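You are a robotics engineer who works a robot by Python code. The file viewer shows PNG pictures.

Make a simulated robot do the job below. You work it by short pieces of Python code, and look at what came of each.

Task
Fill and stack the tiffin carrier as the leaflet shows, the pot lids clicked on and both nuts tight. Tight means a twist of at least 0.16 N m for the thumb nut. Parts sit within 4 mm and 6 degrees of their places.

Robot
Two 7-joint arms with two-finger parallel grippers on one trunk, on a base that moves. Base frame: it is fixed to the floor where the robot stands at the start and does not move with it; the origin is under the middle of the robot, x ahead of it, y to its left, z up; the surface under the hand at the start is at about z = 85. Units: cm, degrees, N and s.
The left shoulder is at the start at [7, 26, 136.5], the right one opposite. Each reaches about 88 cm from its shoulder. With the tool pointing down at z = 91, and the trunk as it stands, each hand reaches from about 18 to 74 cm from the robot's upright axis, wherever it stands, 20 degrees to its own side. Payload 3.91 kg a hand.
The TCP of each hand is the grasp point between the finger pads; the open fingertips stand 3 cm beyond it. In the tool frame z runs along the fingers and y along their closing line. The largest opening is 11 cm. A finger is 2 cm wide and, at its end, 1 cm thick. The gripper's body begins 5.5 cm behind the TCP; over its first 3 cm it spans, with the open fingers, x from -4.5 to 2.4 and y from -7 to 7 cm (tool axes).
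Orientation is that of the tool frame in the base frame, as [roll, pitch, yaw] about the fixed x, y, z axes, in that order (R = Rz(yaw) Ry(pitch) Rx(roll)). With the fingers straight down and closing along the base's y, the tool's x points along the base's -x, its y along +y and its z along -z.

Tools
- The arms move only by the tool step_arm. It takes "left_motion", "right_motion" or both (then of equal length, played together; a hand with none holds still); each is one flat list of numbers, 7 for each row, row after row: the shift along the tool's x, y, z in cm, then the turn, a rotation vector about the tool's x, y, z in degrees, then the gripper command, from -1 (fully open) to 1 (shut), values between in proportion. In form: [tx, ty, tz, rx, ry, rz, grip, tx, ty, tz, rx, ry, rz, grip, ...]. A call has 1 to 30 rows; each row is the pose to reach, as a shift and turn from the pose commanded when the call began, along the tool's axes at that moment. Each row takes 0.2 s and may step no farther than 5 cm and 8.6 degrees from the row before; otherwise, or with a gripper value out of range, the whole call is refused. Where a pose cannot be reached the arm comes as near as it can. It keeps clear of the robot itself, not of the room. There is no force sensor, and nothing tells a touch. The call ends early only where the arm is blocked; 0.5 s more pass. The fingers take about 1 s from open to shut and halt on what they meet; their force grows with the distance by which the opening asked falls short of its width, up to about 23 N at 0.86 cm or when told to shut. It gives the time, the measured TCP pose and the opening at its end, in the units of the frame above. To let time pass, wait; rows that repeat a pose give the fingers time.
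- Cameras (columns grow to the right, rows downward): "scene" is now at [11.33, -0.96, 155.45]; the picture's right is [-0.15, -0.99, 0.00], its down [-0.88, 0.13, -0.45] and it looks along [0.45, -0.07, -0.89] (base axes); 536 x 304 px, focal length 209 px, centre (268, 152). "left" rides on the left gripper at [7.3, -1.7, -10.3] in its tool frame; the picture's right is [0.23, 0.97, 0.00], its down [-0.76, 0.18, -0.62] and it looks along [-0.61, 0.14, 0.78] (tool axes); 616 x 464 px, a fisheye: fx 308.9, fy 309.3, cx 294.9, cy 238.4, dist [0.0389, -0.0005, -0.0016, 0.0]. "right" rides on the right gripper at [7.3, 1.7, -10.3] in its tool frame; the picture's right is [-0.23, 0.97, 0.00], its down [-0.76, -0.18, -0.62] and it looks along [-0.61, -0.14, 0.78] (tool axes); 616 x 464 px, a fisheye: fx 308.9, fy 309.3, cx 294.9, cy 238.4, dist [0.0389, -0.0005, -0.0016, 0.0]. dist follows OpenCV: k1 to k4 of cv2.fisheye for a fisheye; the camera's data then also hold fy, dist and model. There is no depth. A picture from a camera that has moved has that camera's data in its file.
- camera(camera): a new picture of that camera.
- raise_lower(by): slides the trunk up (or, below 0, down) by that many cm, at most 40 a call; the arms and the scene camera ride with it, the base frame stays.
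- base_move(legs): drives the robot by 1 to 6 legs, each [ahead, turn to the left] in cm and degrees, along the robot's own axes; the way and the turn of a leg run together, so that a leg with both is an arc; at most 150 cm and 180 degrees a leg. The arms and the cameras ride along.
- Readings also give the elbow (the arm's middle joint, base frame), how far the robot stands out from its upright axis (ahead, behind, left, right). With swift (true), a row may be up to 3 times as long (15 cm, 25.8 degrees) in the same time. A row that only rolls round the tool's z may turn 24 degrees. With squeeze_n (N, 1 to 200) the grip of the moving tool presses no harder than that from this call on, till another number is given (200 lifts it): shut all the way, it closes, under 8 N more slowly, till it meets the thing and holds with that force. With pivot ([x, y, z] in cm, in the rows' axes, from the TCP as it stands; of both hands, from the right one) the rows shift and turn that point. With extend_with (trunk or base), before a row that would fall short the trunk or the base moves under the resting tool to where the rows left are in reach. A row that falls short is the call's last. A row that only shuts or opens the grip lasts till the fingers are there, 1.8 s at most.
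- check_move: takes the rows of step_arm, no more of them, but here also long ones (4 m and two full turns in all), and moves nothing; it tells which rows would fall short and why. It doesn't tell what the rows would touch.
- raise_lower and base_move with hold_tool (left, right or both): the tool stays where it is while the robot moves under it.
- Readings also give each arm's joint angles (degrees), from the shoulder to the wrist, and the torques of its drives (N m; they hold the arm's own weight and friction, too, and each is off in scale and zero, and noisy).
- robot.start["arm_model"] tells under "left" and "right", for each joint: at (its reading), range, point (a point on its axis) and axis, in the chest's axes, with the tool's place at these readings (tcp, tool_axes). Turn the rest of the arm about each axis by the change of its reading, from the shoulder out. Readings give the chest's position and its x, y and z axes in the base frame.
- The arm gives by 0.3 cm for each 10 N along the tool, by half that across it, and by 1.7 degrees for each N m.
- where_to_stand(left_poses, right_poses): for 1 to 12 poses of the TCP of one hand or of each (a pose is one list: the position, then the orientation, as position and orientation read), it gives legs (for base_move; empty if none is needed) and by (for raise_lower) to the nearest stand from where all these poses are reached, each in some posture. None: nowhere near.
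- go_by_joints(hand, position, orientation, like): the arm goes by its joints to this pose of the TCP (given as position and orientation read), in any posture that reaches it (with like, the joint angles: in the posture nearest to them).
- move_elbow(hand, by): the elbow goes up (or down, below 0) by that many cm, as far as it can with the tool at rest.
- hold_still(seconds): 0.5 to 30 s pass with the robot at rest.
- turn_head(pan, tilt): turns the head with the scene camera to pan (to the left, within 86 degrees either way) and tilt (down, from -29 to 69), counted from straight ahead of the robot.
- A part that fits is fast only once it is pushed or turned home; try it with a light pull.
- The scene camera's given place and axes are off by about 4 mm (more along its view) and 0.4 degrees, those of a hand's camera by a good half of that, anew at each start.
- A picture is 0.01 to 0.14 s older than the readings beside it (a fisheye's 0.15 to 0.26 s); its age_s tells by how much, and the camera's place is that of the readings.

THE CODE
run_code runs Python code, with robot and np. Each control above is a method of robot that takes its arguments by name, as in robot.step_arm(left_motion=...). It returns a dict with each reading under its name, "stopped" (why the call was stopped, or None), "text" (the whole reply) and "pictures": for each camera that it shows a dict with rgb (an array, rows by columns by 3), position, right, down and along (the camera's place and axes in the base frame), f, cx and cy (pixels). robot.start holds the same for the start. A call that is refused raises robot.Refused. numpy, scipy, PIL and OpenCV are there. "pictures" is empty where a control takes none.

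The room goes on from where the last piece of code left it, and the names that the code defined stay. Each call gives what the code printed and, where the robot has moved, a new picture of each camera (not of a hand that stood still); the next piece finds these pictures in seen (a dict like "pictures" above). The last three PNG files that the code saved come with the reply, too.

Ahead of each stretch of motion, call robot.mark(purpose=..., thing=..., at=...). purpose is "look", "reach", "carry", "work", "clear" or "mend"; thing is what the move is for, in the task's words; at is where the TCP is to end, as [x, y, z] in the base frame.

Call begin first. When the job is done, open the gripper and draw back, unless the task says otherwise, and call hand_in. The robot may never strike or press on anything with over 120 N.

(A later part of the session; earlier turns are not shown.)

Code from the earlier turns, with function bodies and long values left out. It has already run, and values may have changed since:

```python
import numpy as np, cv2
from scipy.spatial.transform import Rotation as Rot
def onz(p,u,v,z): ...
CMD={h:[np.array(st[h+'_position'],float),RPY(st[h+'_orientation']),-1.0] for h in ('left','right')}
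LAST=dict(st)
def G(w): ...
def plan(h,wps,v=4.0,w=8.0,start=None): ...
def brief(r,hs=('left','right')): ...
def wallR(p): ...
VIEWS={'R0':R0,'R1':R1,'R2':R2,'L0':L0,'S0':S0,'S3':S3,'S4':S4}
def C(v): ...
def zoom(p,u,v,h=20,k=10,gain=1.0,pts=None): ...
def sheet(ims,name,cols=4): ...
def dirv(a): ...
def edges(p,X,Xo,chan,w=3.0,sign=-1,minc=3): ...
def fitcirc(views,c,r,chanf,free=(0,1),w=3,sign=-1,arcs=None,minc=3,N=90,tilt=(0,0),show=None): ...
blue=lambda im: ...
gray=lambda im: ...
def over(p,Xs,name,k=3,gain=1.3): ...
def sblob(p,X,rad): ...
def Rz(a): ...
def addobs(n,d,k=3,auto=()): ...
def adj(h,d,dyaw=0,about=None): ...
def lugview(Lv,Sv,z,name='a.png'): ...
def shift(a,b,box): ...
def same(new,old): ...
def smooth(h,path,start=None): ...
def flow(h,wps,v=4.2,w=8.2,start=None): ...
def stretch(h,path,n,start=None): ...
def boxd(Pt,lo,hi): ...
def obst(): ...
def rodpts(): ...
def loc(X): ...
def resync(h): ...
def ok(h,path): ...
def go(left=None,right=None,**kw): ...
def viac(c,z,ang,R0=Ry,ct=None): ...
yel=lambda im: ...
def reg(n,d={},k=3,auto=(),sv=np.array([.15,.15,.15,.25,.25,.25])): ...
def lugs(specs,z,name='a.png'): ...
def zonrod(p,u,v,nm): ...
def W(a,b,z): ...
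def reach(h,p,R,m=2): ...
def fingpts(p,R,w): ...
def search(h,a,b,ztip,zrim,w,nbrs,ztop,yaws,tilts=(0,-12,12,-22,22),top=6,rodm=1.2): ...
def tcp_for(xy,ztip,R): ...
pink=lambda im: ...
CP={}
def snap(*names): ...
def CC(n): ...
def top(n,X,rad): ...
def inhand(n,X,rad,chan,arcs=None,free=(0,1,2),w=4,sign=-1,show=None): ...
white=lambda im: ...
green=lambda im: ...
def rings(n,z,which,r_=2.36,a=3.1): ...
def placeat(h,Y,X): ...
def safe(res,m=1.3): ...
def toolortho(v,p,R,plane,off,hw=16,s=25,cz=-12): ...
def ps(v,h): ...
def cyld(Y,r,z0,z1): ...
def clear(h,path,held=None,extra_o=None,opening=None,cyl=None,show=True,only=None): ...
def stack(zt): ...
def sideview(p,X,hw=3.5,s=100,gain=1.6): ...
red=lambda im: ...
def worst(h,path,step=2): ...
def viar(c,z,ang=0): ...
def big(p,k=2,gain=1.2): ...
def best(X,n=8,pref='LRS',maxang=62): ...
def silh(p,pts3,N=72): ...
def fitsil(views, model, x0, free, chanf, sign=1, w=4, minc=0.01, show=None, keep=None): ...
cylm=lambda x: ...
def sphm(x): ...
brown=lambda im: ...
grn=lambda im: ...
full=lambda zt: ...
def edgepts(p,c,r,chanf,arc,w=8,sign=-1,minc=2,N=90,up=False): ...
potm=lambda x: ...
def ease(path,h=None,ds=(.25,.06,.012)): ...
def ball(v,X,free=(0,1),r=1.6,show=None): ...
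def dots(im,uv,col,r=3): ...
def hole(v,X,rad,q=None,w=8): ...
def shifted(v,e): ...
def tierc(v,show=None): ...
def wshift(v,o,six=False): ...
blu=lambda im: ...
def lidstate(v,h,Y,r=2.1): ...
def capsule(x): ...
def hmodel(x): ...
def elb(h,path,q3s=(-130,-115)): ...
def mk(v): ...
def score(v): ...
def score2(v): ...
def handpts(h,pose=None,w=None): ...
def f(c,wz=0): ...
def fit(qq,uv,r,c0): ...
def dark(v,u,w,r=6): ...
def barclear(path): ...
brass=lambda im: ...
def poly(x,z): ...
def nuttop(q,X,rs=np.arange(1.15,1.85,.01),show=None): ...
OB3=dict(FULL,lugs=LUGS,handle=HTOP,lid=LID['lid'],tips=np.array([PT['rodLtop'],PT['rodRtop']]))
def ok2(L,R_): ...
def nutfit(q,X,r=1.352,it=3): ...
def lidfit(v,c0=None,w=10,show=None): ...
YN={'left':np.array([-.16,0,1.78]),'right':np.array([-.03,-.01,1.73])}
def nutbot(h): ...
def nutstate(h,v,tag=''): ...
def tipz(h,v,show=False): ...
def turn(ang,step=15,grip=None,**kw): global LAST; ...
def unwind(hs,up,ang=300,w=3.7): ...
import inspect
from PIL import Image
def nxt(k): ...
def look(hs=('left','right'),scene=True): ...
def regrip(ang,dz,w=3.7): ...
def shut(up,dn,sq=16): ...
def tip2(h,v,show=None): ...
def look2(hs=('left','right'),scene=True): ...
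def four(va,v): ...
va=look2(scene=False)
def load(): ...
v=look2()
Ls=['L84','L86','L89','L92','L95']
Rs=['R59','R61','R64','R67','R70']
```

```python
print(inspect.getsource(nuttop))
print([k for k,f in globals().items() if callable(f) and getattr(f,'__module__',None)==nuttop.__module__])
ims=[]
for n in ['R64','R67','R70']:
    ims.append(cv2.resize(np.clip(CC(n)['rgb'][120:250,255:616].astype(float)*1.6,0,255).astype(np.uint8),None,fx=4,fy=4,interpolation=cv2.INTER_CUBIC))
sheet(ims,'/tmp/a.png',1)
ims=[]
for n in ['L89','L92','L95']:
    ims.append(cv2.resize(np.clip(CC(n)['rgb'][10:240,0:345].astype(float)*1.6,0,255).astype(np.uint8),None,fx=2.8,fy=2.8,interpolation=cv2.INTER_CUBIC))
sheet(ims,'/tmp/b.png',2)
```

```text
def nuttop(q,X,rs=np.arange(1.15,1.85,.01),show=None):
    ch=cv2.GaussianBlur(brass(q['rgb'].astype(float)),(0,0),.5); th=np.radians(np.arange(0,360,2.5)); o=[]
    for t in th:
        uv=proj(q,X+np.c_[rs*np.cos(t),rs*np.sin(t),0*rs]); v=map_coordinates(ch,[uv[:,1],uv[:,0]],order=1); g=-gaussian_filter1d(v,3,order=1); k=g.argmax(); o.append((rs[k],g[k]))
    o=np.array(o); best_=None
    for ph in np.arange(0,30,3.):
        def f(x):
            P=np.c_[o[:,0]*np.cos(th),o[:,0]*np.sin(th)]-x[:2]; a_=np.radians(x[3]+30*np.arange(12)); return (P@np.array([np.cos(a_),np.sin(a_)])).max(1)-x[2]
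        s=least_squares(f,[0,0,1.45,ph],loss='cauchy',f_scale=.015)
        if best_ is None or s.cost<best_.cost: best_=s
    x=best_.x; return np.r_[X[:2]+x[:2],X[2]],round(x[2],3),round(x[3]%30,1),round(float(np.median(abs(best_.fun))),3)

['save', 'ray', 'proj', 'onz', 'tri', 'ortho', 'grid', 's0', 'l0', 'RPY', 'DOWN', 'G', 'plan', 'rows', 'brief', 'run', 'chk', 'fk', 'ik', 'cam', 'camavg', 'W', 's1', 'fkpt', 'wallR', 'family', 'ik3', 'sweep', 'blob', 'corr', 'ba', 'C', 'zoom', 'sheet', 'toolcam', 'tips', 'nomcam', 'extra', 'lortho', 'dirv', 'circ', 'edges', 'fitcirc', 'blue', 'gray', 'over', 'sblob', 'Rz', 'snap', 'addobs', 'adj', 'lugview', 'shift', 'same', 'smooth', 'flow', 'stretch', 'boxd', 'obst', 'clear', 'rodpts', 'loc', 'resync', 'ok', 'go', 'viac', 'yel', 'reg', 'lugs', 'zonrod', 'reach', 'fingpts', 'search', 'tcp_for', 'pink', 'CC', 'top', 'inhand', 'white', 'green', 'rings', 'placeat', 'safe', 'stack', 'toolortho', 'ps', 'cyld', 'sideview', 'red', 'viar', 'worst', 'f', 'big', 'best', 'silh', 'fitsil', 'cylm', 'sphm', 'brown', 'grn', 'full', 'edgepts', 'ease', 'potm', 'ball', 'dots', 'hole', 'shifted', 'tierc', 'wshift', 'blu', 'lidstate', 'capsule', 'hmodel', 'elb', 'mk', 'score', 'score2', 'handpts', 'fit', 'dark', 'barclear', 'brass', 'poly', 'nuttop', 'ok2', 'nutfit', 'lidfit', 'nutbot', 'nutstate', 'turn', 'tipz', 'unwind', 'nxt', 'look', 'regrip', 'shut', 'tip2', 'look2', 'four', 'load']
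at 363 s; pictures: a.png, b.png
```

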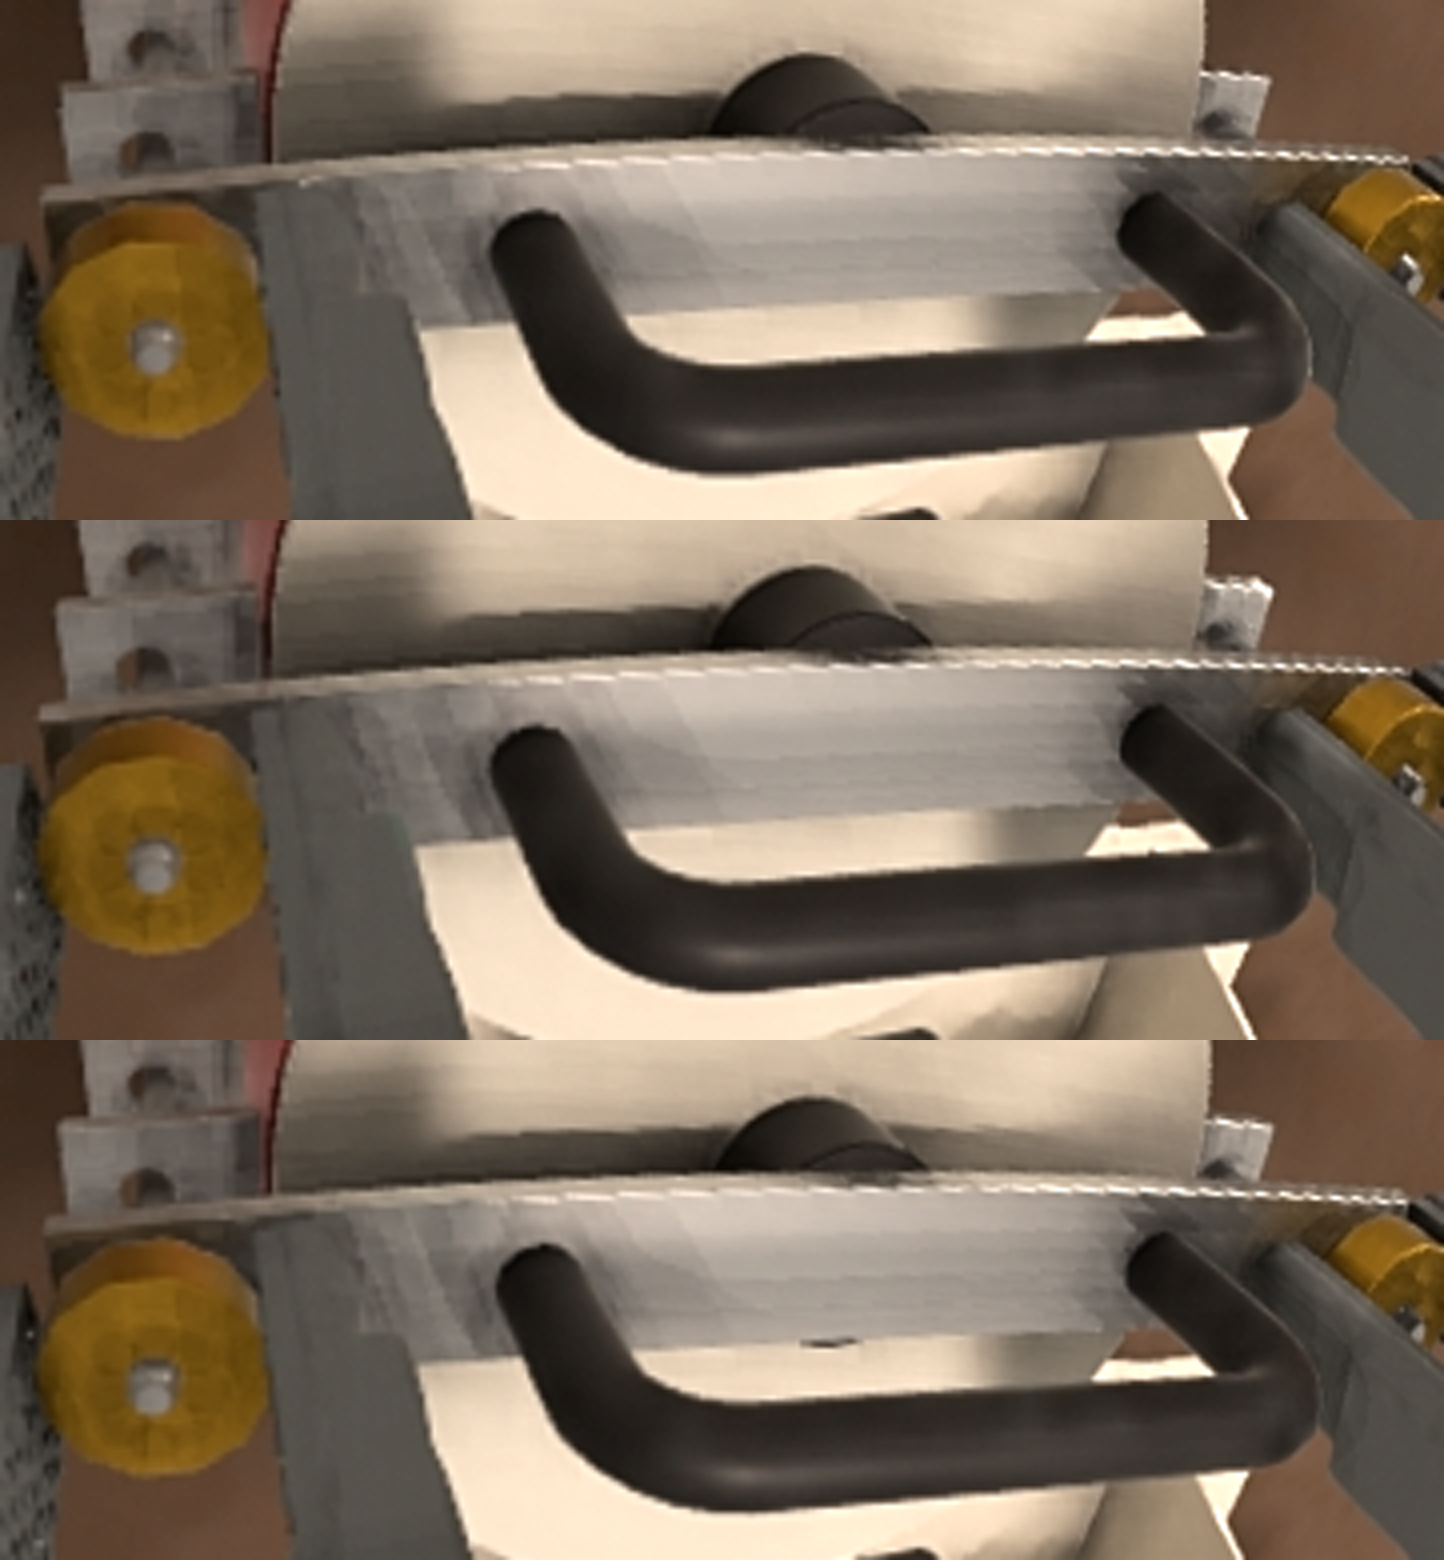

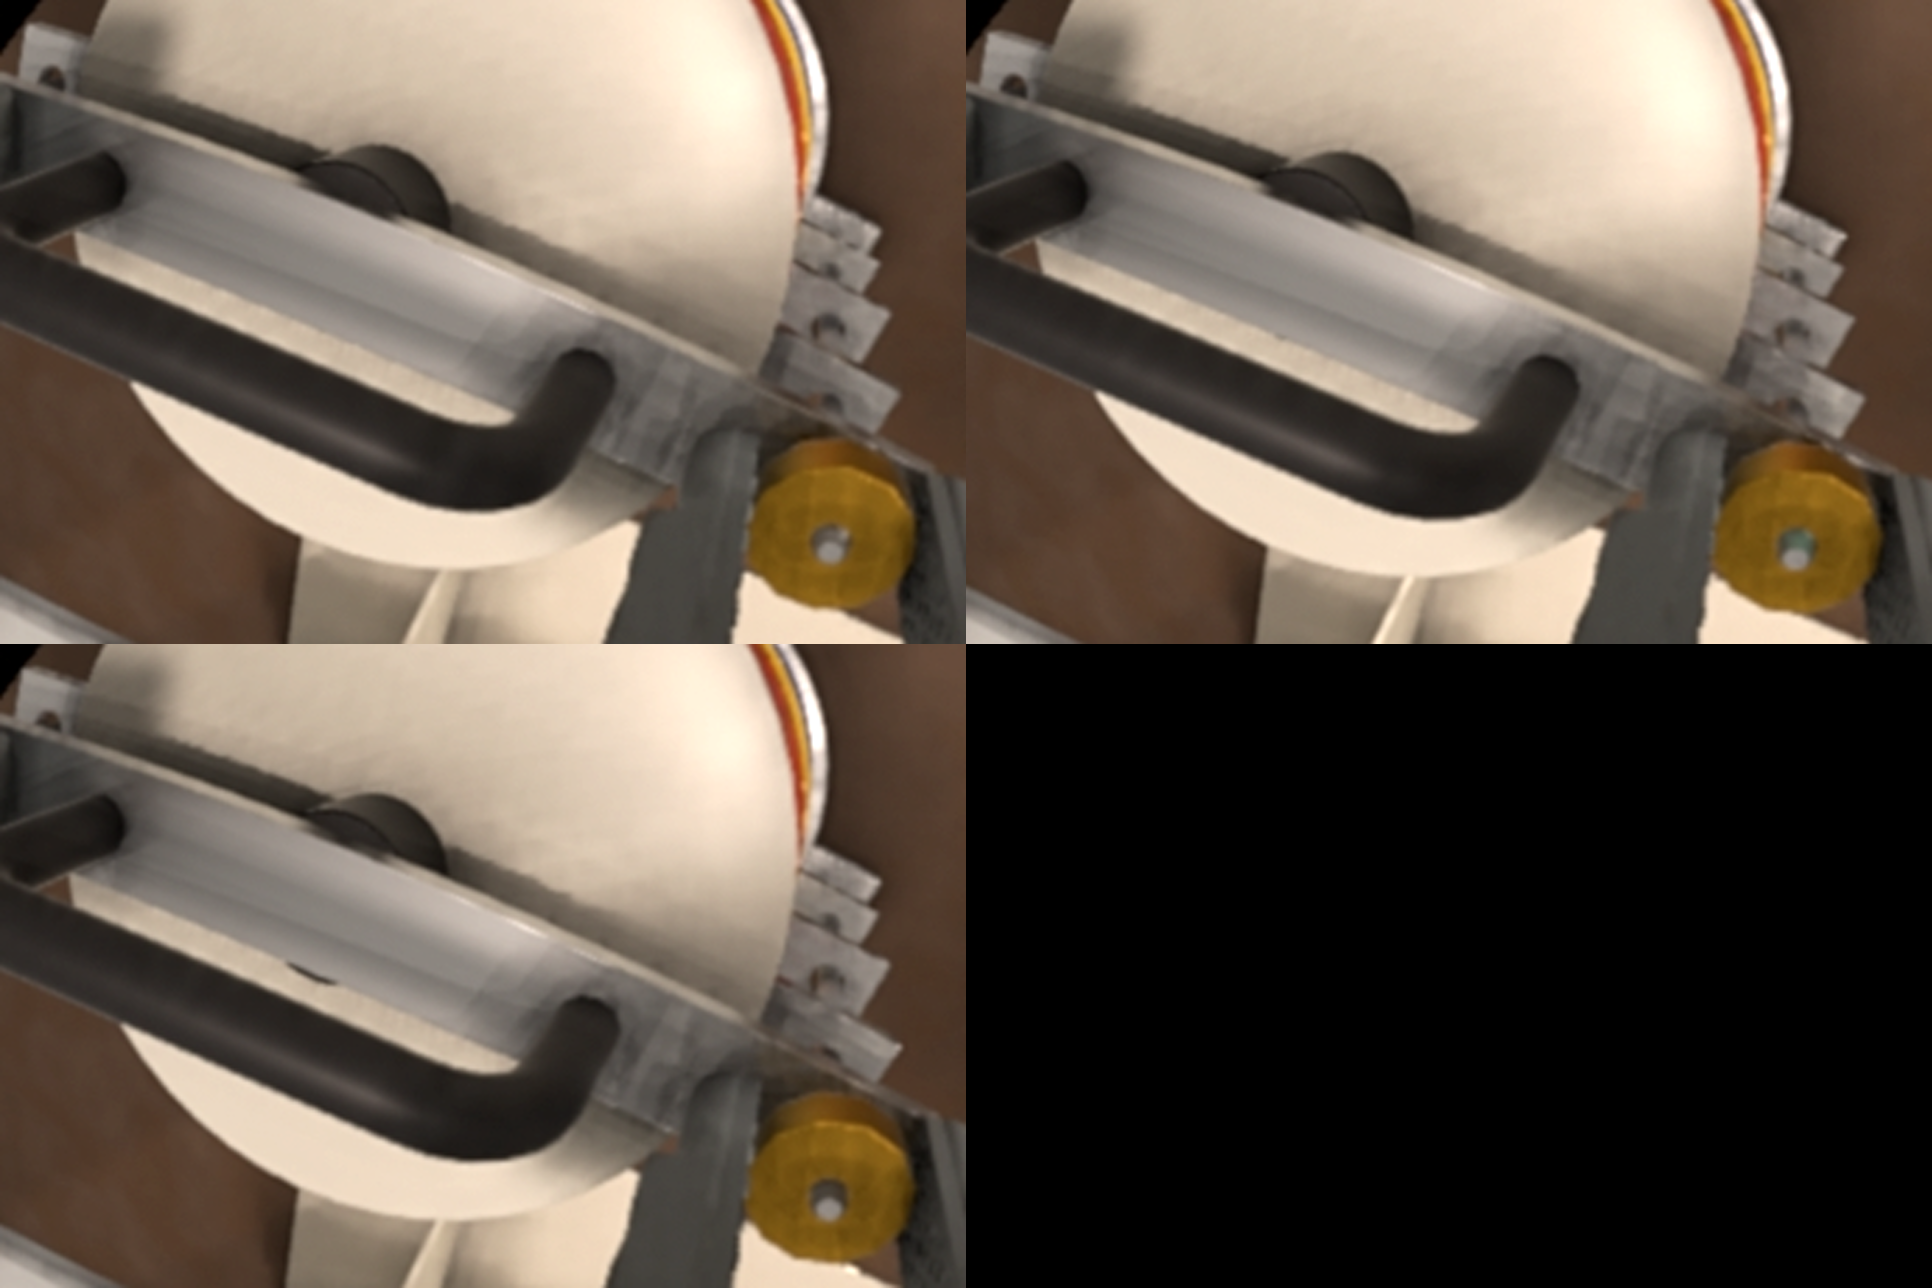

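```python
def nutpose(h,v,z=None):
    q=CC(v); p,R,_=CP[v]; best=None
    for dz in (-.2,0,.15):
        X=p+R.apply(YN[h]+[-.05,0,dz])
        # centre on the yellow outline only
        try:
            for k in range(3):
                c,rr,ph,m=nuttop(q,X,rs=np.arange(1.15,1.56,.01) if k==0 else np.arange(1.24,1.50,.01)); X=q['position']+(c-q['position'])*1.352/rr
            if best is None or m<best[2]: best=(X,ph,m)
        except Exception as e: pass
    return best
for h,vs in (('left',['L89','L90','L91','L92','L93','L94','L95']),('right',['R64','R65','R66','R67','R68','R69','R70'])):
    for v in vs:
        X,ph,m=nutpose(h,v); p,R,_=CP[v]; print(v,'world',X.round(2),'tool',R.inv().apply(X-p).round(2),'ph',ph,m)
```

```text
L89 world [ 43.99  -2.86 106.43] tool [-0.19  0.03  1.97] ph 9.4 0.008
L90 world [ 43.86  -3.08 106.57] tool [-0.11 -0.06  1.83] ph 10.9 0.008
L91 world [ 43.88  -3.03 106.5 ] tool [-0.09 -0.01  1.83] ph 10.5 0.007
L92 world [ 44.03  -2.85 106.41] tool [-0.23  0.02  1.92] ph 0.8 0.01
L93 world [ 43.92  -3.08 106.55] tool [-0.16 -0.02  1.79] ph 1.1 0.005
L94 world [ 43.95  -3.1  106.37] tool [-0.19 -0.01  1.87] ph 1.4 0.009
L95 world [ 44.1   -2.82 106.38] tool [-0.31  0.02  1.85] ph 26.3 0.01
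R64 world [ 46.72 -22.35 106.64] tool [-0.03 -0.01  1.72] ph 28.6 0.007
R65 world [ 46.7  -22.39 106.6 ] tool [-0.04 -0.03  1.76] ph 0.7 0.007
R66 world [ 46.74 -22.4  106.56] tool [-0.08 -0.02  1.71] ph 29.5 0.008
R67 world [ 46.7  -22.37 106.5 ] tool [-0.   -0.02  1.77] ph 13.2 0.009
R68 world [ 46.67 -22.46 106.64] tool [-0.04 -0.1   1.63] ph 12.0 0.005
R69 world [ 46.72 -22.38 106.56] tool [-0.05 -0.01  1.73] ph 11.4 0.007
R70 world [ 46.67 -22.37 106.59] tool [ 0.02 -0.02  1.69] ph 8.7 0.008
at 363 s; pictures: none, as the robot has not moved
```

```python
q=CC('R70'); Xn=nutpose('right','R70')[0]
print('nut',loc(Xn))
for z in (Xn[2]-1.5,Xn[2]-1.7):
    print('z',z)
    for nm,pp in (('near',[(330,164),(430,158),(555,158.2),(266.2,168)]),('far',[(367.5,200),(430,196.7),(530,192.7)])):
        print(nm,[tuple(np.round(loc(onz(q,u,v,z))[:2],2)) for u,v in pp])
# ortho view at bar height
```

```text
nut [9.5800e+00 2.0000e-02 1.0659e+02]
z 105.09281934760148
near [(np.float64(7.64), np.float64(-1.18)), (np.float64(2.5), np.float64(-1.17)), (np.float64(-6.05), np.float64(-1.08)), (np.float64(10.76), np.float64(-1.31))]
far [(np.float64(5.74), np.float64(1.08)), (np.float64(2.19), np.float64(1.16)), (np.float64(-4.82), np.float64(1.28))]
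z 104.89281934760147
near [(np.float64(7.62), np.float64(-1.09)), (np.float64(2.41), np.float64(-1.08)), (np.float64(-6.27), np.float64(-0.98)), (np.float64(10.79), np.float64(-1.21))]
far [(np.float64(5.7), np.float64(1.21)), (np.float64(2.1), np.float64(1.29)), (np.float64(-5.01), np.float64(1.41))]
at 363 s; pictures: none, as the robot has not moved
```

```python
robot.mark(purpose='work',thing='thumb nuts',at=[43.85,-2.96,108.3])
regrip({'left':60,'right':60},0)
pl=CMD['left'][0]+[0.05,0.03,0.04]; pr=CMD['right'][0]
Rl,Rr=CMD['left'][1],CMD['right'][1]
go(left=[(pl,Rl,1.0),(pl,Rl,1.0)],right=[(pr,Rr,1.0),(pr,Rr,1.0)],squeeze_n=200)
print(load())
va={h:nxt(h[0].upper()) for h in ('left','right')}; snap(*va.values())
for h,n in va.items():
    X,ph,m=nutpose(h,n); p,R,_=CP[n]; print(n,'world',X.round(2),'tool',R.inv().apply(X-p).round(2),'ph',ph,m)
print([v for k,v in LAST.items() if 'allow' in k])
```

```text
left t 364.9 pos [43.72, -2.98, 108.2] ori [179.8, 0.0, -97.0] open 3.67 err [-0.1  -0.02 -0.03] q [105.8, -7.5, -115.7, 99.6, -60.1, 11.1, -80.4]
right t 364.9 pos [46.76, -22.31, 108.13] ori [-180.0, 0.2, -105.2] open 3.68 err [ 0.07  0.04 -0.16] q [104.3, 31.1, -116.7, 116.3, -67.3, 2.7, 97.9]
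stopped None tq {'left': [19.15, 2.51, 4.24, -1.46, 0.01, -0.21, 0.21], 'right': [17.99, 1.36, 10.42, -0.83, 0.08, -0.01, 0.11]} [[100.0, -260.0], [70.0, -270.0]]
left t 365.9 pos [43.77, -3.0, 108.19] ori [179.8, 0.0, -97.0] open 2.65 err [-0.1  -0.07 -0.08] q [105.8, -7.5, -115.7, 99.5, -60.0, 11.1, -80.5]
right t 365.9 pos [46.67, -22.31, 108.21] ori [179.8, 0.3, -105.2] open 2.65 err [-0.02  0.04 -0.08] q [104.2, 31.1, -116.7, 116.2, -67.2, 2.8, 97.9]
{'left': 0.03, 'right': -0.02}
L96 world [ 43.9   -2.73 106.55] tool [-0.21 -0.01  1.73] ph 28.4 0.01
R71 world [ 46.72 -22.36 106.47] tool [ 0.01 -0.03  1.81] ph 10.8 0.009
[[100.0, -260.0], [70.0, -270.0]]
at 366 s; pictures: scene, right, left
```

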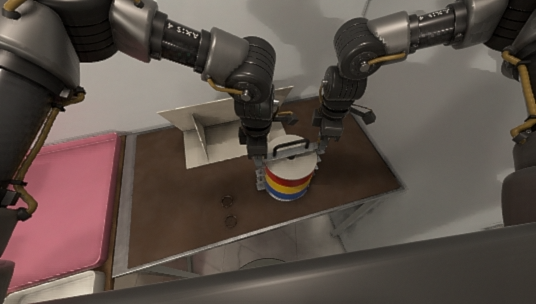

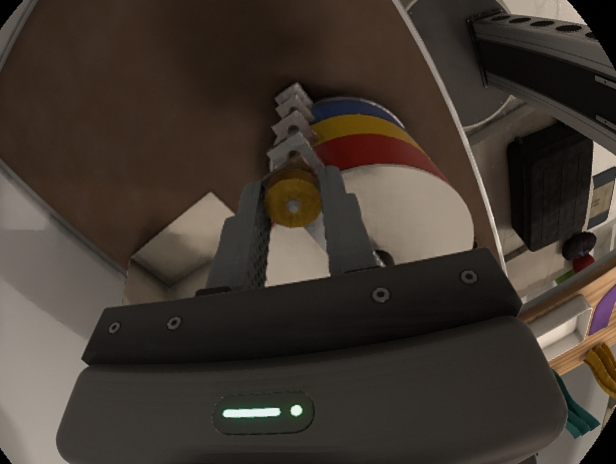

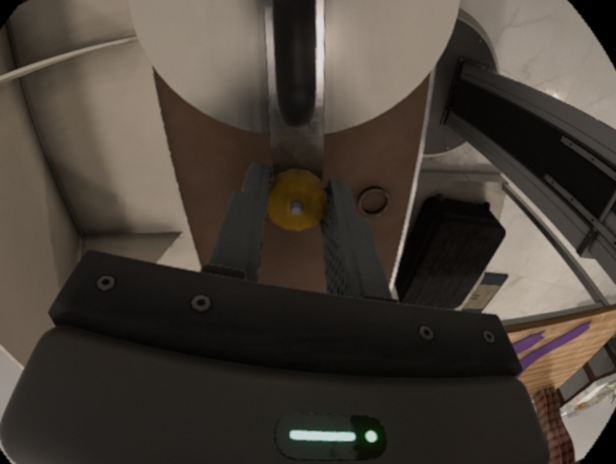

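```python
def twist(ang,n):
    global LAST
    a={h+'_motion':[float(x) for i in range(1,n+1) for x in (0,0,0,0,0,A_*i/n,CMD[h][2])] for h,A_ in ang.items()}
    c=robot.check_move(**a)['text']
    if 'every row is in reach' not in c: raise RuntimeError(c)
    r=robot.step_arm(**a); LAST=r
    for h,A_ in ang.items(): CMD[h]=[CMD[h][0],CMD[h][1]*Rot.from_rotvec([0,0,np.radians(A_)]),CMD[h][2]]
    brief(r,ang.keys()); print('stopped',r['stopped'],'tq',{h:r[h+'_joint torques'] for h in ang},load())
twist({'left':45,'right':45},5)
v={h:nxt(h[0].upper()) for h in ('left','right')}; snap(*v.values())
for h,n in v.items():
    X,ph,m=nutpose(h,n); p,R,_=CP[n]; print(n,'world',X.round(2),'tool',R.inv().apply(X-p).round(2),'ph',ph,m)
s=nxt('S'); snap(s); print(s,'carrier shift px',shift('S52',s,(262,178,312,203)))
four(va,v)
```

```text
left t 367.7 pos [43.73, -2.99, 108.17] ori [-179.9, 0.0, -141.8] open 2.71 err [-0.14 -0.06 -0.1 ] q [109.1, -9.3, -120.6, 100.5, -53.7, 12.7, -123.0]
right t 367.7 pos [46.6, -22.47, 108.17] ori [-179.9, 0.1, -149.9] open 2.65 err [-0.09 -0.12 -0.12] q [102.5, 31.6, -114.0, 116.3, -69.9, 1.9, 142.6]
stopped None tq {'left': [18.14, 4.09, 3.0, -1.57, -0.23, -0.4, 0.17], 'right': [19.06, 1.35, 11.34, -0.07, 0.07, 0.33, 0.25]} {'left': 0.04, 'right': 0.11}
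L97 world [ 44.06  -2.79 106.55] tool [-0.23 -0.01  1.73] ph 22.0 0.007
R72 world [ 46.73 -22.36 106.46] tool [-0.03 -0.03  1.82] ph 4.1 0.01
S62 carrier shift px (array([-0.  ,  0.16], dtype=float32), 0.973)
at 368 s; pictures: scene, right, left, a.png
```

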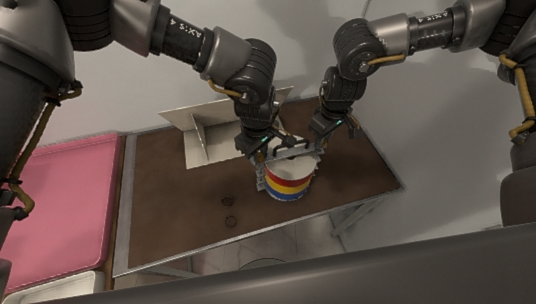

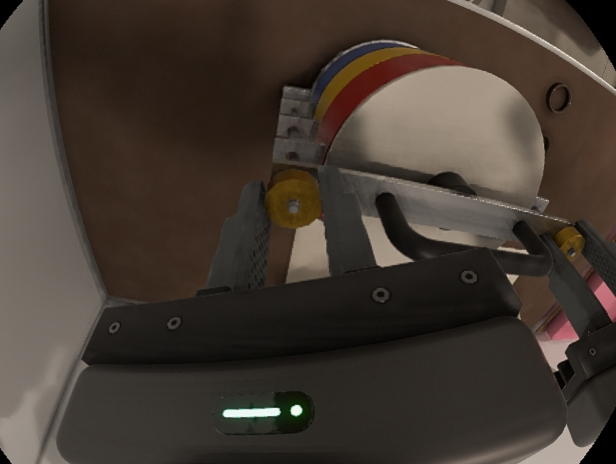

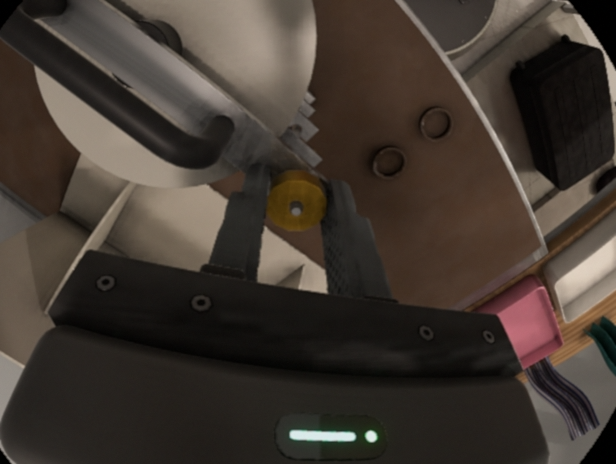

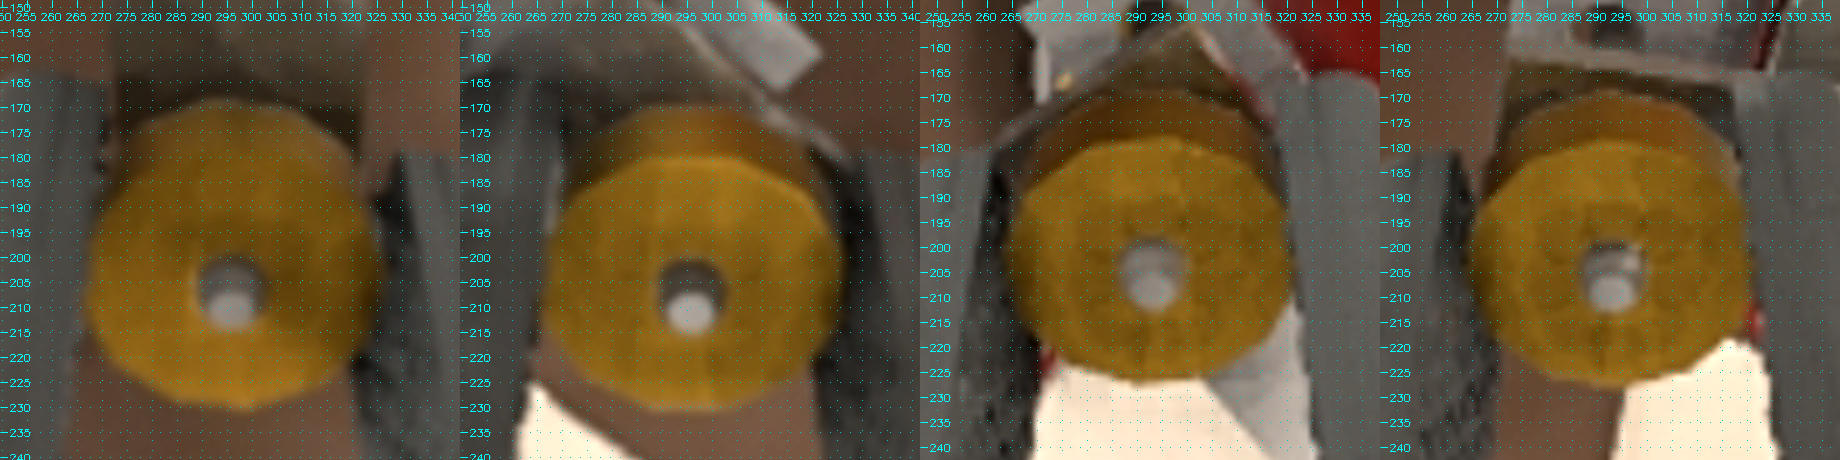

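```python
va=v
twist({'left':20,'right':20},2)
v={h:nxt(h[0].upper()) for h in ('left','right')}; snap(*v.values())
for h,n in v.items():
    X,ph,m=nutpose(h,n); p,R,_=CP[n]; print(n,'world',X.round(2),'tool',R.inv().apply(X-p).round(2),'ph',ph,m)
s=nxt('S'); snap(s); print(s,'carrier shift px',shift('S52',s,(262,178,312,203)))
four(va,v)
print(OB3)
```

```text
left t 368.6 pos [44.01, -3.0, 108.23] ori [180.0, 0.0, -161.3] open 2.61 err [ 0.14 -0.07 -0.04] q [111.2, -10.5, -123.7, 100.6, -49.8, 14.2, -141.5]
right t 368.6 pos [46.59, -22.5, 108.21] ori [180.0, 0.3, -170.2] open 2.66 err [-0.1  -0.15 -0.08] q [101.7, 32.0, -112.7, 116.4, -70.9, 1.4, 162.9]
stopped None tq {'left': [19.3, 2.89, 4.44, -1.81, 0.64, -0.14, 0.03], 'right': [17.92, 0.43, 11.24, 1.22, 0.55, 0.46, 0.17]} {'left': 0.18, 'right': 0.03}
L98 world [ 44.03  -2.87 106.42] tool [-0.17  0.01  1.85] ph 19.0 0.011
R73 world [ 46.67 -22.37 106.49] tool [ 0.02 -0.02  1.79] ph 3.4 0.006
S63 carrier shift px (array([0.13, 0.34], dtype=float32), 0.969)
{'tiers': array([[ 53.31280335, -12.8868072 , 102.3       ],
       [ 53.30663564, -12.57272868, 102.3       ],
       [ 53.28814202, -12.25913444, 102.3       ],
       ...,
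       [ 53.25735101, -13.82710638,  86.2       ],
       [ 53.28814202, -13.51447997,  86.2       ],
       [ 53.30663564, -13.20088573,  86.2       ]], shape=(3840, 3)), 'lugs': array([[ 42.67283287,  -2.04934644,  86.2       ],
       [ 43.7620449 ,  -1.89566767,  86.2       ],
       [ 44.85125692,  -1.74198891,  86.2       ],
       [ 42.82651164,  -3.13855846,  86.2       ],
       [ 43.91572366,  -2.9848797 ,  86.2       ],
       [ 45.00493569,  -2.83120093,  86.2       ],
       [ 42.96621961,  -4.12875121,  86.2       ],
       [ 44.05543163,  -3.97507245,  86.2       ],
       [ 45.14464366,  -3.82139368,  86.2       ],
       [ 45.48096305, -21.95222072,  86.2       ],
       [ 46.57017508, -21.79854196,  86.2       ],
       [ 47.6593871 , -21.64486319,  86.2       ],
       [ 45.62067102, -22.94241348,  86.2       ],
       [ 46.70988304, -22.78873471,  86.2       ],
       [ 47.79909507, -22.63505594,  86.2       ],
       [ 45.77434978, -24.0316255 ,  86.2       ],
       [ 46.86356181, -23.87794673,  86.2       ],
       [ 47.95277384, -23.72426797,  86.2       ],
       [ 42.67283287,  -2.04934644,  91.3       ],
       [ 43.7620449 ,  -1.89566767,  91.3       ],
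       [ 44.85125692,  -1.74198891,  91.3       ],
       [ 42.82651164,  -3.13855846,  91.3       ],
       [ 43.91572366,  -2.9848797 ,  91.3       ],
       [ 45.00493569,  -2.83120093,  91.3       ],
       [ 42.96621961,  -4.12875121,  91.3       ],
       [ 44.05543163,  -3.97507245,  91.3       ],
       [ 45.14464366,  -3.82139368,  91.3       ],
       [ 45.48096305, -21.95222072,  91.3       ],
       [ 46.57017508, -21.79854196,  91.3       ],
       [ 47.6593871 , -21.64486319,  91.3       ],
       [ 45.62067102, -22.94241348,  91.3       ],
       [ 46.70988304, -22.78873471,  91.3       ],
       [ 47.79909507, -22.63505594,  91.3       ],
       [ 45.77434978, -24.0316255 ,  91.3       ],
       [ 46.86356181, -23.87794673,  91.3       ],
       [ 47.95277384, -23.72426797,  91.3       ],
       [ 42.67283287,  -2.04934644,  96.4       ],
       [ 43.7620449 ,  -1.89566767,  96.4       ],
       [ 44.85125692,  -1.74198891,  96.4       ],
       [ 42.82651164,  -3.13855846,  96.4       ],
       [ 43.91572366,  -2.9848797 ,  96.4       ],
       [ 45.00493569,  -2.83120093,  96.4       ],
       [ 42.96621961,  -4.12875121,  96.4       ],
       [ 44.05543163,  -3.97507245,  96.4       ],
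       [ 45.14464366,  -3.82139368,  96.4       ],
       [ 45.48096305, -21.95222072,  96.4       ],
       [ 46.57017508, -21.79854196,  96.4       ],
       [ 47.6593871 , -21.64486319,  96.4       ],
       [ 45.62067102, -22.94241348,  96.4       ],
       [ 46.70988304, -22.78873471,  96.4       ],
       [ 47.79909507, -22.63505594,  96.4       ],
       [ 45.77434978, -24.0316255 ,  96.4       ],
       [ 46.86356181, -23.87794673,  96.4       ],
       [ 47.95277384, -23.72426797,  96.4       ],
       [ 42.67283287,  -2.04934644, 101.6       ],
       [ 43.7620449 ,  -1.89566767, 101.6       ],
       [ 44.85125692,  -1.74198891, 101.6       ],
       [ 42.82651164,  -3.13855846, 101.6       ],
       [ 43.91572366,  -2.9848797 , 101.6       ],
       [ 45.00493569,  -2.83120093, 101.6       ],
       [ 42.96621961,  -4.12875121, 101.6       ],
       [ 44.05543163,  -3.97507245, 101.6       ],
       [ 45.14464366,  -3.82139368, 101.6       ],
       [ 45.48096305, -21.95222072, 101.6       ],
       [ 46.57017508, -21.79854196, 101.6       ],
       [ 47.6593871 , -21.64486319, 101.6       ],
       [ 45.62067102, -22.94241348, 101.6       ],
       [ 46.70988304, -22.78873471, 101.6       ],
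       [ 47.79909507, -22.63505594, 101.6       ],
       [ 45.77434978, -24.0316255 , 101.6       ],
       [ 46.86356181, -23.87794673, 101.6       ],
       [ 47.95277384, -23.72426797, 101.6       ]]), 'handle': array([[ 43.99281811,  -7.46807682, 108.5       ],
       [ 43.99281811,  -7.46807682, 109.5       ],
       [ 44.53742413,  -7.39123744, 108.5       ],
       ...,
       [ 47.93179445, -23.21768532, 104.95      ],
       [ 45.72484015, -24.0386109 , 104.95      ],
       [ 48.00228347, -23.71728257, 104.95      ]], shape=(396, 3)), 'lid': array([[ 53.41280335, -12.8868072 , 102.7       ],
       [ 53.39307216, -12.32177977, 102.7       ],
       [ 53.33397471, -11.75950509, 102.7       ],
       ...,
       [ 45.87848878, -13.45249263, 104.5       ],
       [ 46.00562368, -13.2868072 , 104.5       ],
       [ 46.08554402, -13.09386244, 104.5       ]], shape=(408, 3)), 'tips': array([[ 43.93794015,  -3.142341  , 107.1       ],
       [ 46.68766656, -22.63127341, 107.1       ]])}
at 369 s; pictures: scene, right, left, a.png
```

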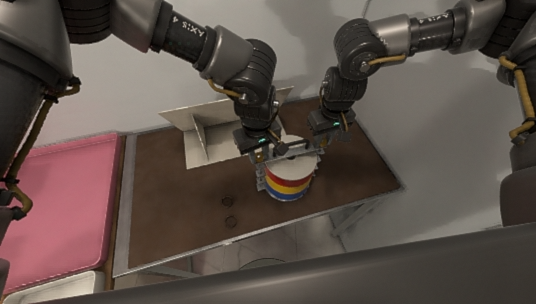

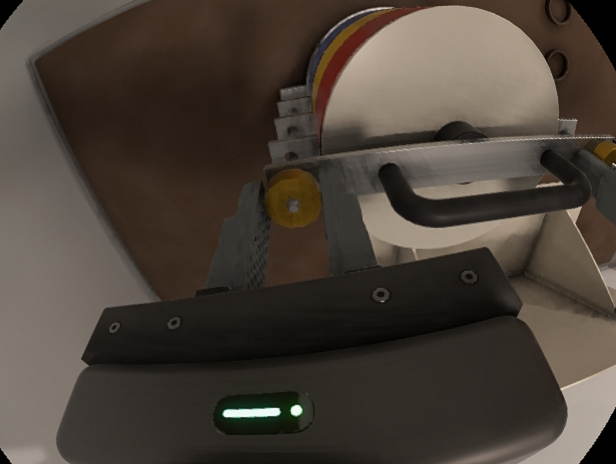

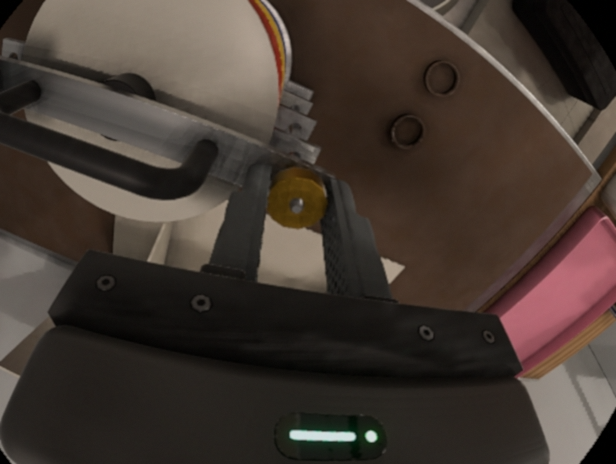

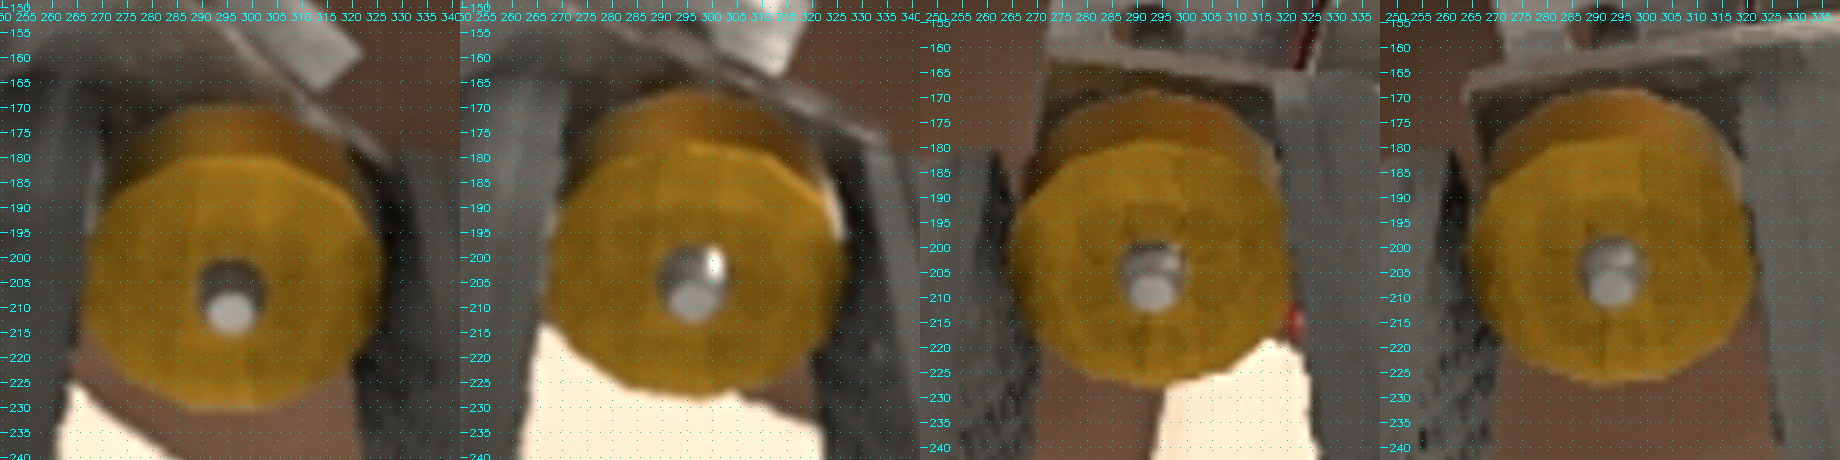

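```python
pl,Rl,_=CMD['left']; pr,Rr,_=CMD['right']
PL=[(pl,Rl,G(4.0))]+plan('left',[(pl+[0,0,1.5],Rl,4.0),(pl+[0,0.5,5],Rl,4.0),(pl+[-1,3,9],Rl,6.0),(pl+[-3,8,12],Rl,8.0),(pl+[-4,11,13],Rl,8.0)],v=4.9,start=(pl,Rl,G(4.0)))
PR=[(pr,Rr,G(4.0))]+plan('right',[(pr+[0,0,1.5],Rr,4.0),(pr+[0,0,5],Rr,4.0),(pr+[0,0,9],Rr,6.0),(pr+[0,0.3,12],Rr,8.0),(pr+[0,0.5,13.5],Rr,8.0)],v=4.9,start=(pr,Rr,G(4.0)))
print(len(PL),len(PR))
clear('left',PL,extra_o=OB3,only=['handle','lid']); clear('right',PR,extra_o=OB3,only=['handle','lid'])
print(LAST['right_elbow'],wallR(np.array(LAST['right_elbow']))); elb('right',PR,q3s=(-125,-113,-105))
ok2(PL,PR)
sheet([zoom(CC('R72'),570,240,h=30,k=12,gain=2.0)],'/tmp/a.png',1)
```

```text
7 6
left 7 {'handle': (0.3, 'fing', 0), 'lid': (2.6, 'fing', 0)}
right 6 {'handle': (0.3, 'fing', 0), 'lid': (2.6, 'fing', 0)}
[40.06, -43.65, 142.77] 10.800987680000002
-125 [12.5, 12.5, 12.6, 12.8, 13.3, 13.7]
-113 [10.8, 10.8, 10.8, 11.0, 11.5, 11.8]
-105 [10.1, 10.1, 10.1, 10.3, 10.7, 11.0]
every row is in reach
at 369 s; pictures: scene, a.png
```

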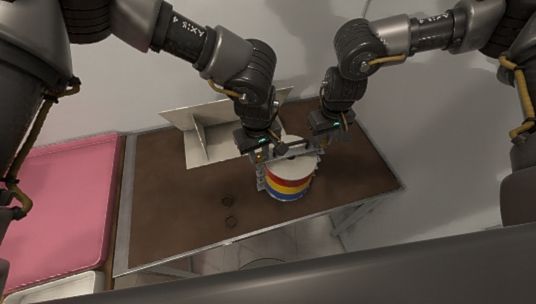

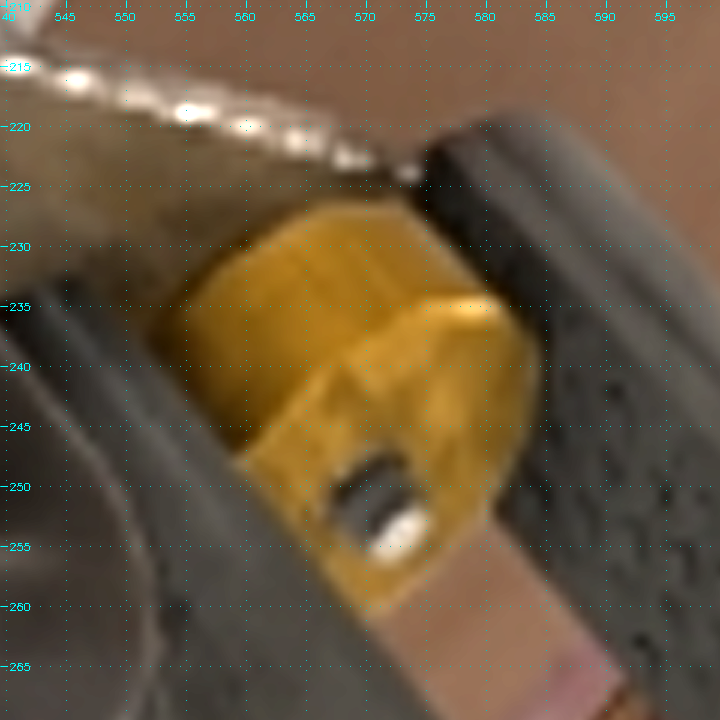

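```python
PL=[(pl,Rl,G(3.7))]+plan('left',[(pl+[0,0,1.5],Rl,3.7),(pl+[0,0.3,5],Rl,3.7),(pl+[-1,2.5,9],Rl,5.0),(pl+[-2.5,6,11.7],Rl,8.0),(pl+[-3.8,9.5,13],Rl,10.0),(pl+[-4,10.5,13.2],Rl,11.0)],v=4.9,start=(pl,Rl,G(3.7)))
PR=[(pr,Rr,G(3.7))]+plan('right',[(pr+[0,0,1.5],Rr,3.7),(pr+[0,0,5],Rr,3.7),(pr+[0,0,9],Rr,5.0),(pr+[0,0.2,11.7],Rr,8.0),(pr+[0,0.4,13.2],Rr,10.0),(pr+[0,0.5,13.6],Rr,11.0)],v=4.9,start=(pr,Rr,G(3.7)))
clear('left',PL[1:],extra_o=OB3,only=['handle','lid']); clear('right',PR[1:],extra_o=OB3,only=['handle','lid'])
robot.mark(purpose='clear',thing='thumb nuts',at=[float(x) for x in PL[-1][0].round(1)])
go(left=PL,right=PR)
v={h:nxt(h[0].upper()) for h in ('left','right')}; s=nxt('S'); snap(*v.values(),s); print(v,s,'carrier shift px',shift('S52',s,(262,178,312,203)),wallR(np.array(LAST['right_elbow'])))
```

```text
left 6 {'handle': (1.1, 'fing', 0), 'lid': (4.1, 'fing', 0)}
right 6 {'handle': (0.7, 'fing', 0), 'lid': (4.1, 'fing', 0)}
left t 371.6 pos [39.86, 7.37, 121.42] ori [-179.8, 0.0, -161.9] open 10.96 err [-0.01 -0.2  -0.05] q [128.4, 8.5, -115.9, 123.9, -53.0, 21.3, -138.2]
right t 371.6 pos [46.54, -21.75, 121.77] ori [180.0, 0.3, -170.3] open 10.98 err [-0.15  0.1  -0.12] q [122.2, 30.9, -114.1, 118.7, -71.0, 20.5, 165.8]
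{'left': 'L99', 'right': 'R74'} S64 carrier shift px (array([-0.15,  0.33], dtype=float32), 0.961) 12.209956639999998
at 372 s; pictures: scene, right, left
```

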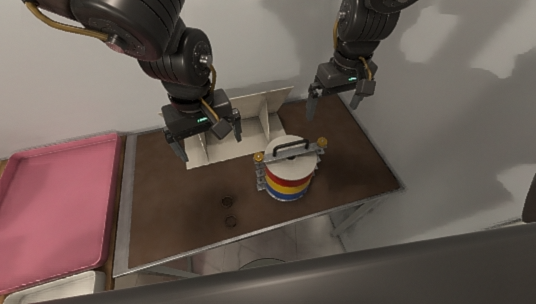

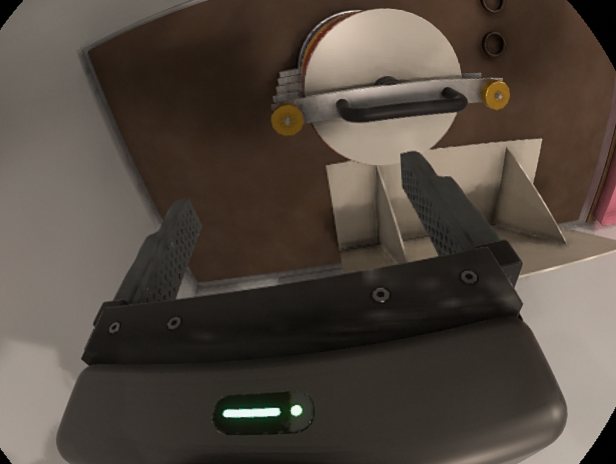

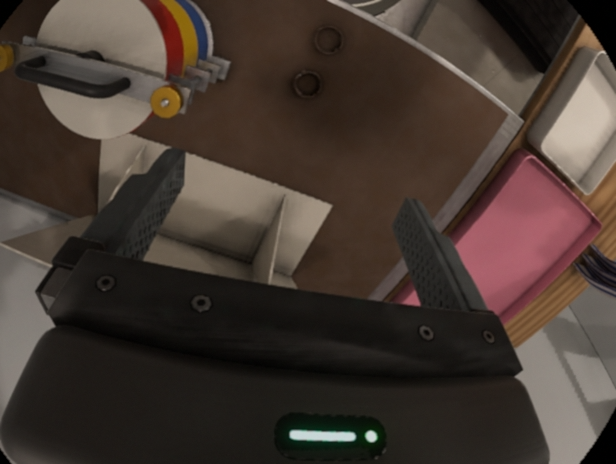

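```python
def up(im,box,k,g=1.5):
    return cv2.resize(np.clip(im[box[1]:box[3],box[0]:box[2]].astype(float)*g,0,255).astype(np.uint8),None,fx=k,fy=k,interpolation=cv2.INTER_CUBIC)
sheet([up(VIEWS['L99']['rgb'],(0,0,250,160),3.8),up(VIEWS['R74']['rgb'],(265,0,515,160),3.8,1.3)],'/tmp/a.png',2)
Image.fromarray(up(VIEWS['S64']['rgb'],(240,125,340,210),10,1.4)).save('/tmp/b.png')
from scipy.optimize import least_squares
qR=CC('R74'); qL=CC('L99')
for nm,(u,v_) in (('right nut',(287.5,121)),('left nut',(497.5,96))):
    X=onz(qR,u,v_,106.5)
    for k in range(3):
        c,rr,ph,m=nuttop(qR,X,rs=np.arange(1.15,1.56,.01)); X=np.r_[c[:2],106.5]
    print(nm,loc(X),'r',rr,'ph',ph,m)
print(lidfit('R74',np.r_[45.3,-12.8,102.4],6))
import os; print(sorted(os.listdir('/tmp'))[:60])
```

```text
right nut [9.650e+00 6.000e-02 1.065e+02] r 1.359 ph 6.5 0.012
left nut [-9.970e+00  2.000e-02  1.065e+02] r 1.368 ph 23.0 0.011
R74 lid [-2.0000e-01 -1.0000e-02  1.0225e+02] (75, 0.2, 0.95)
[ 45.275 -12.688 102.251]
['a.png', 'b.png']
at 372 s; pictures: a.png, b.png
```

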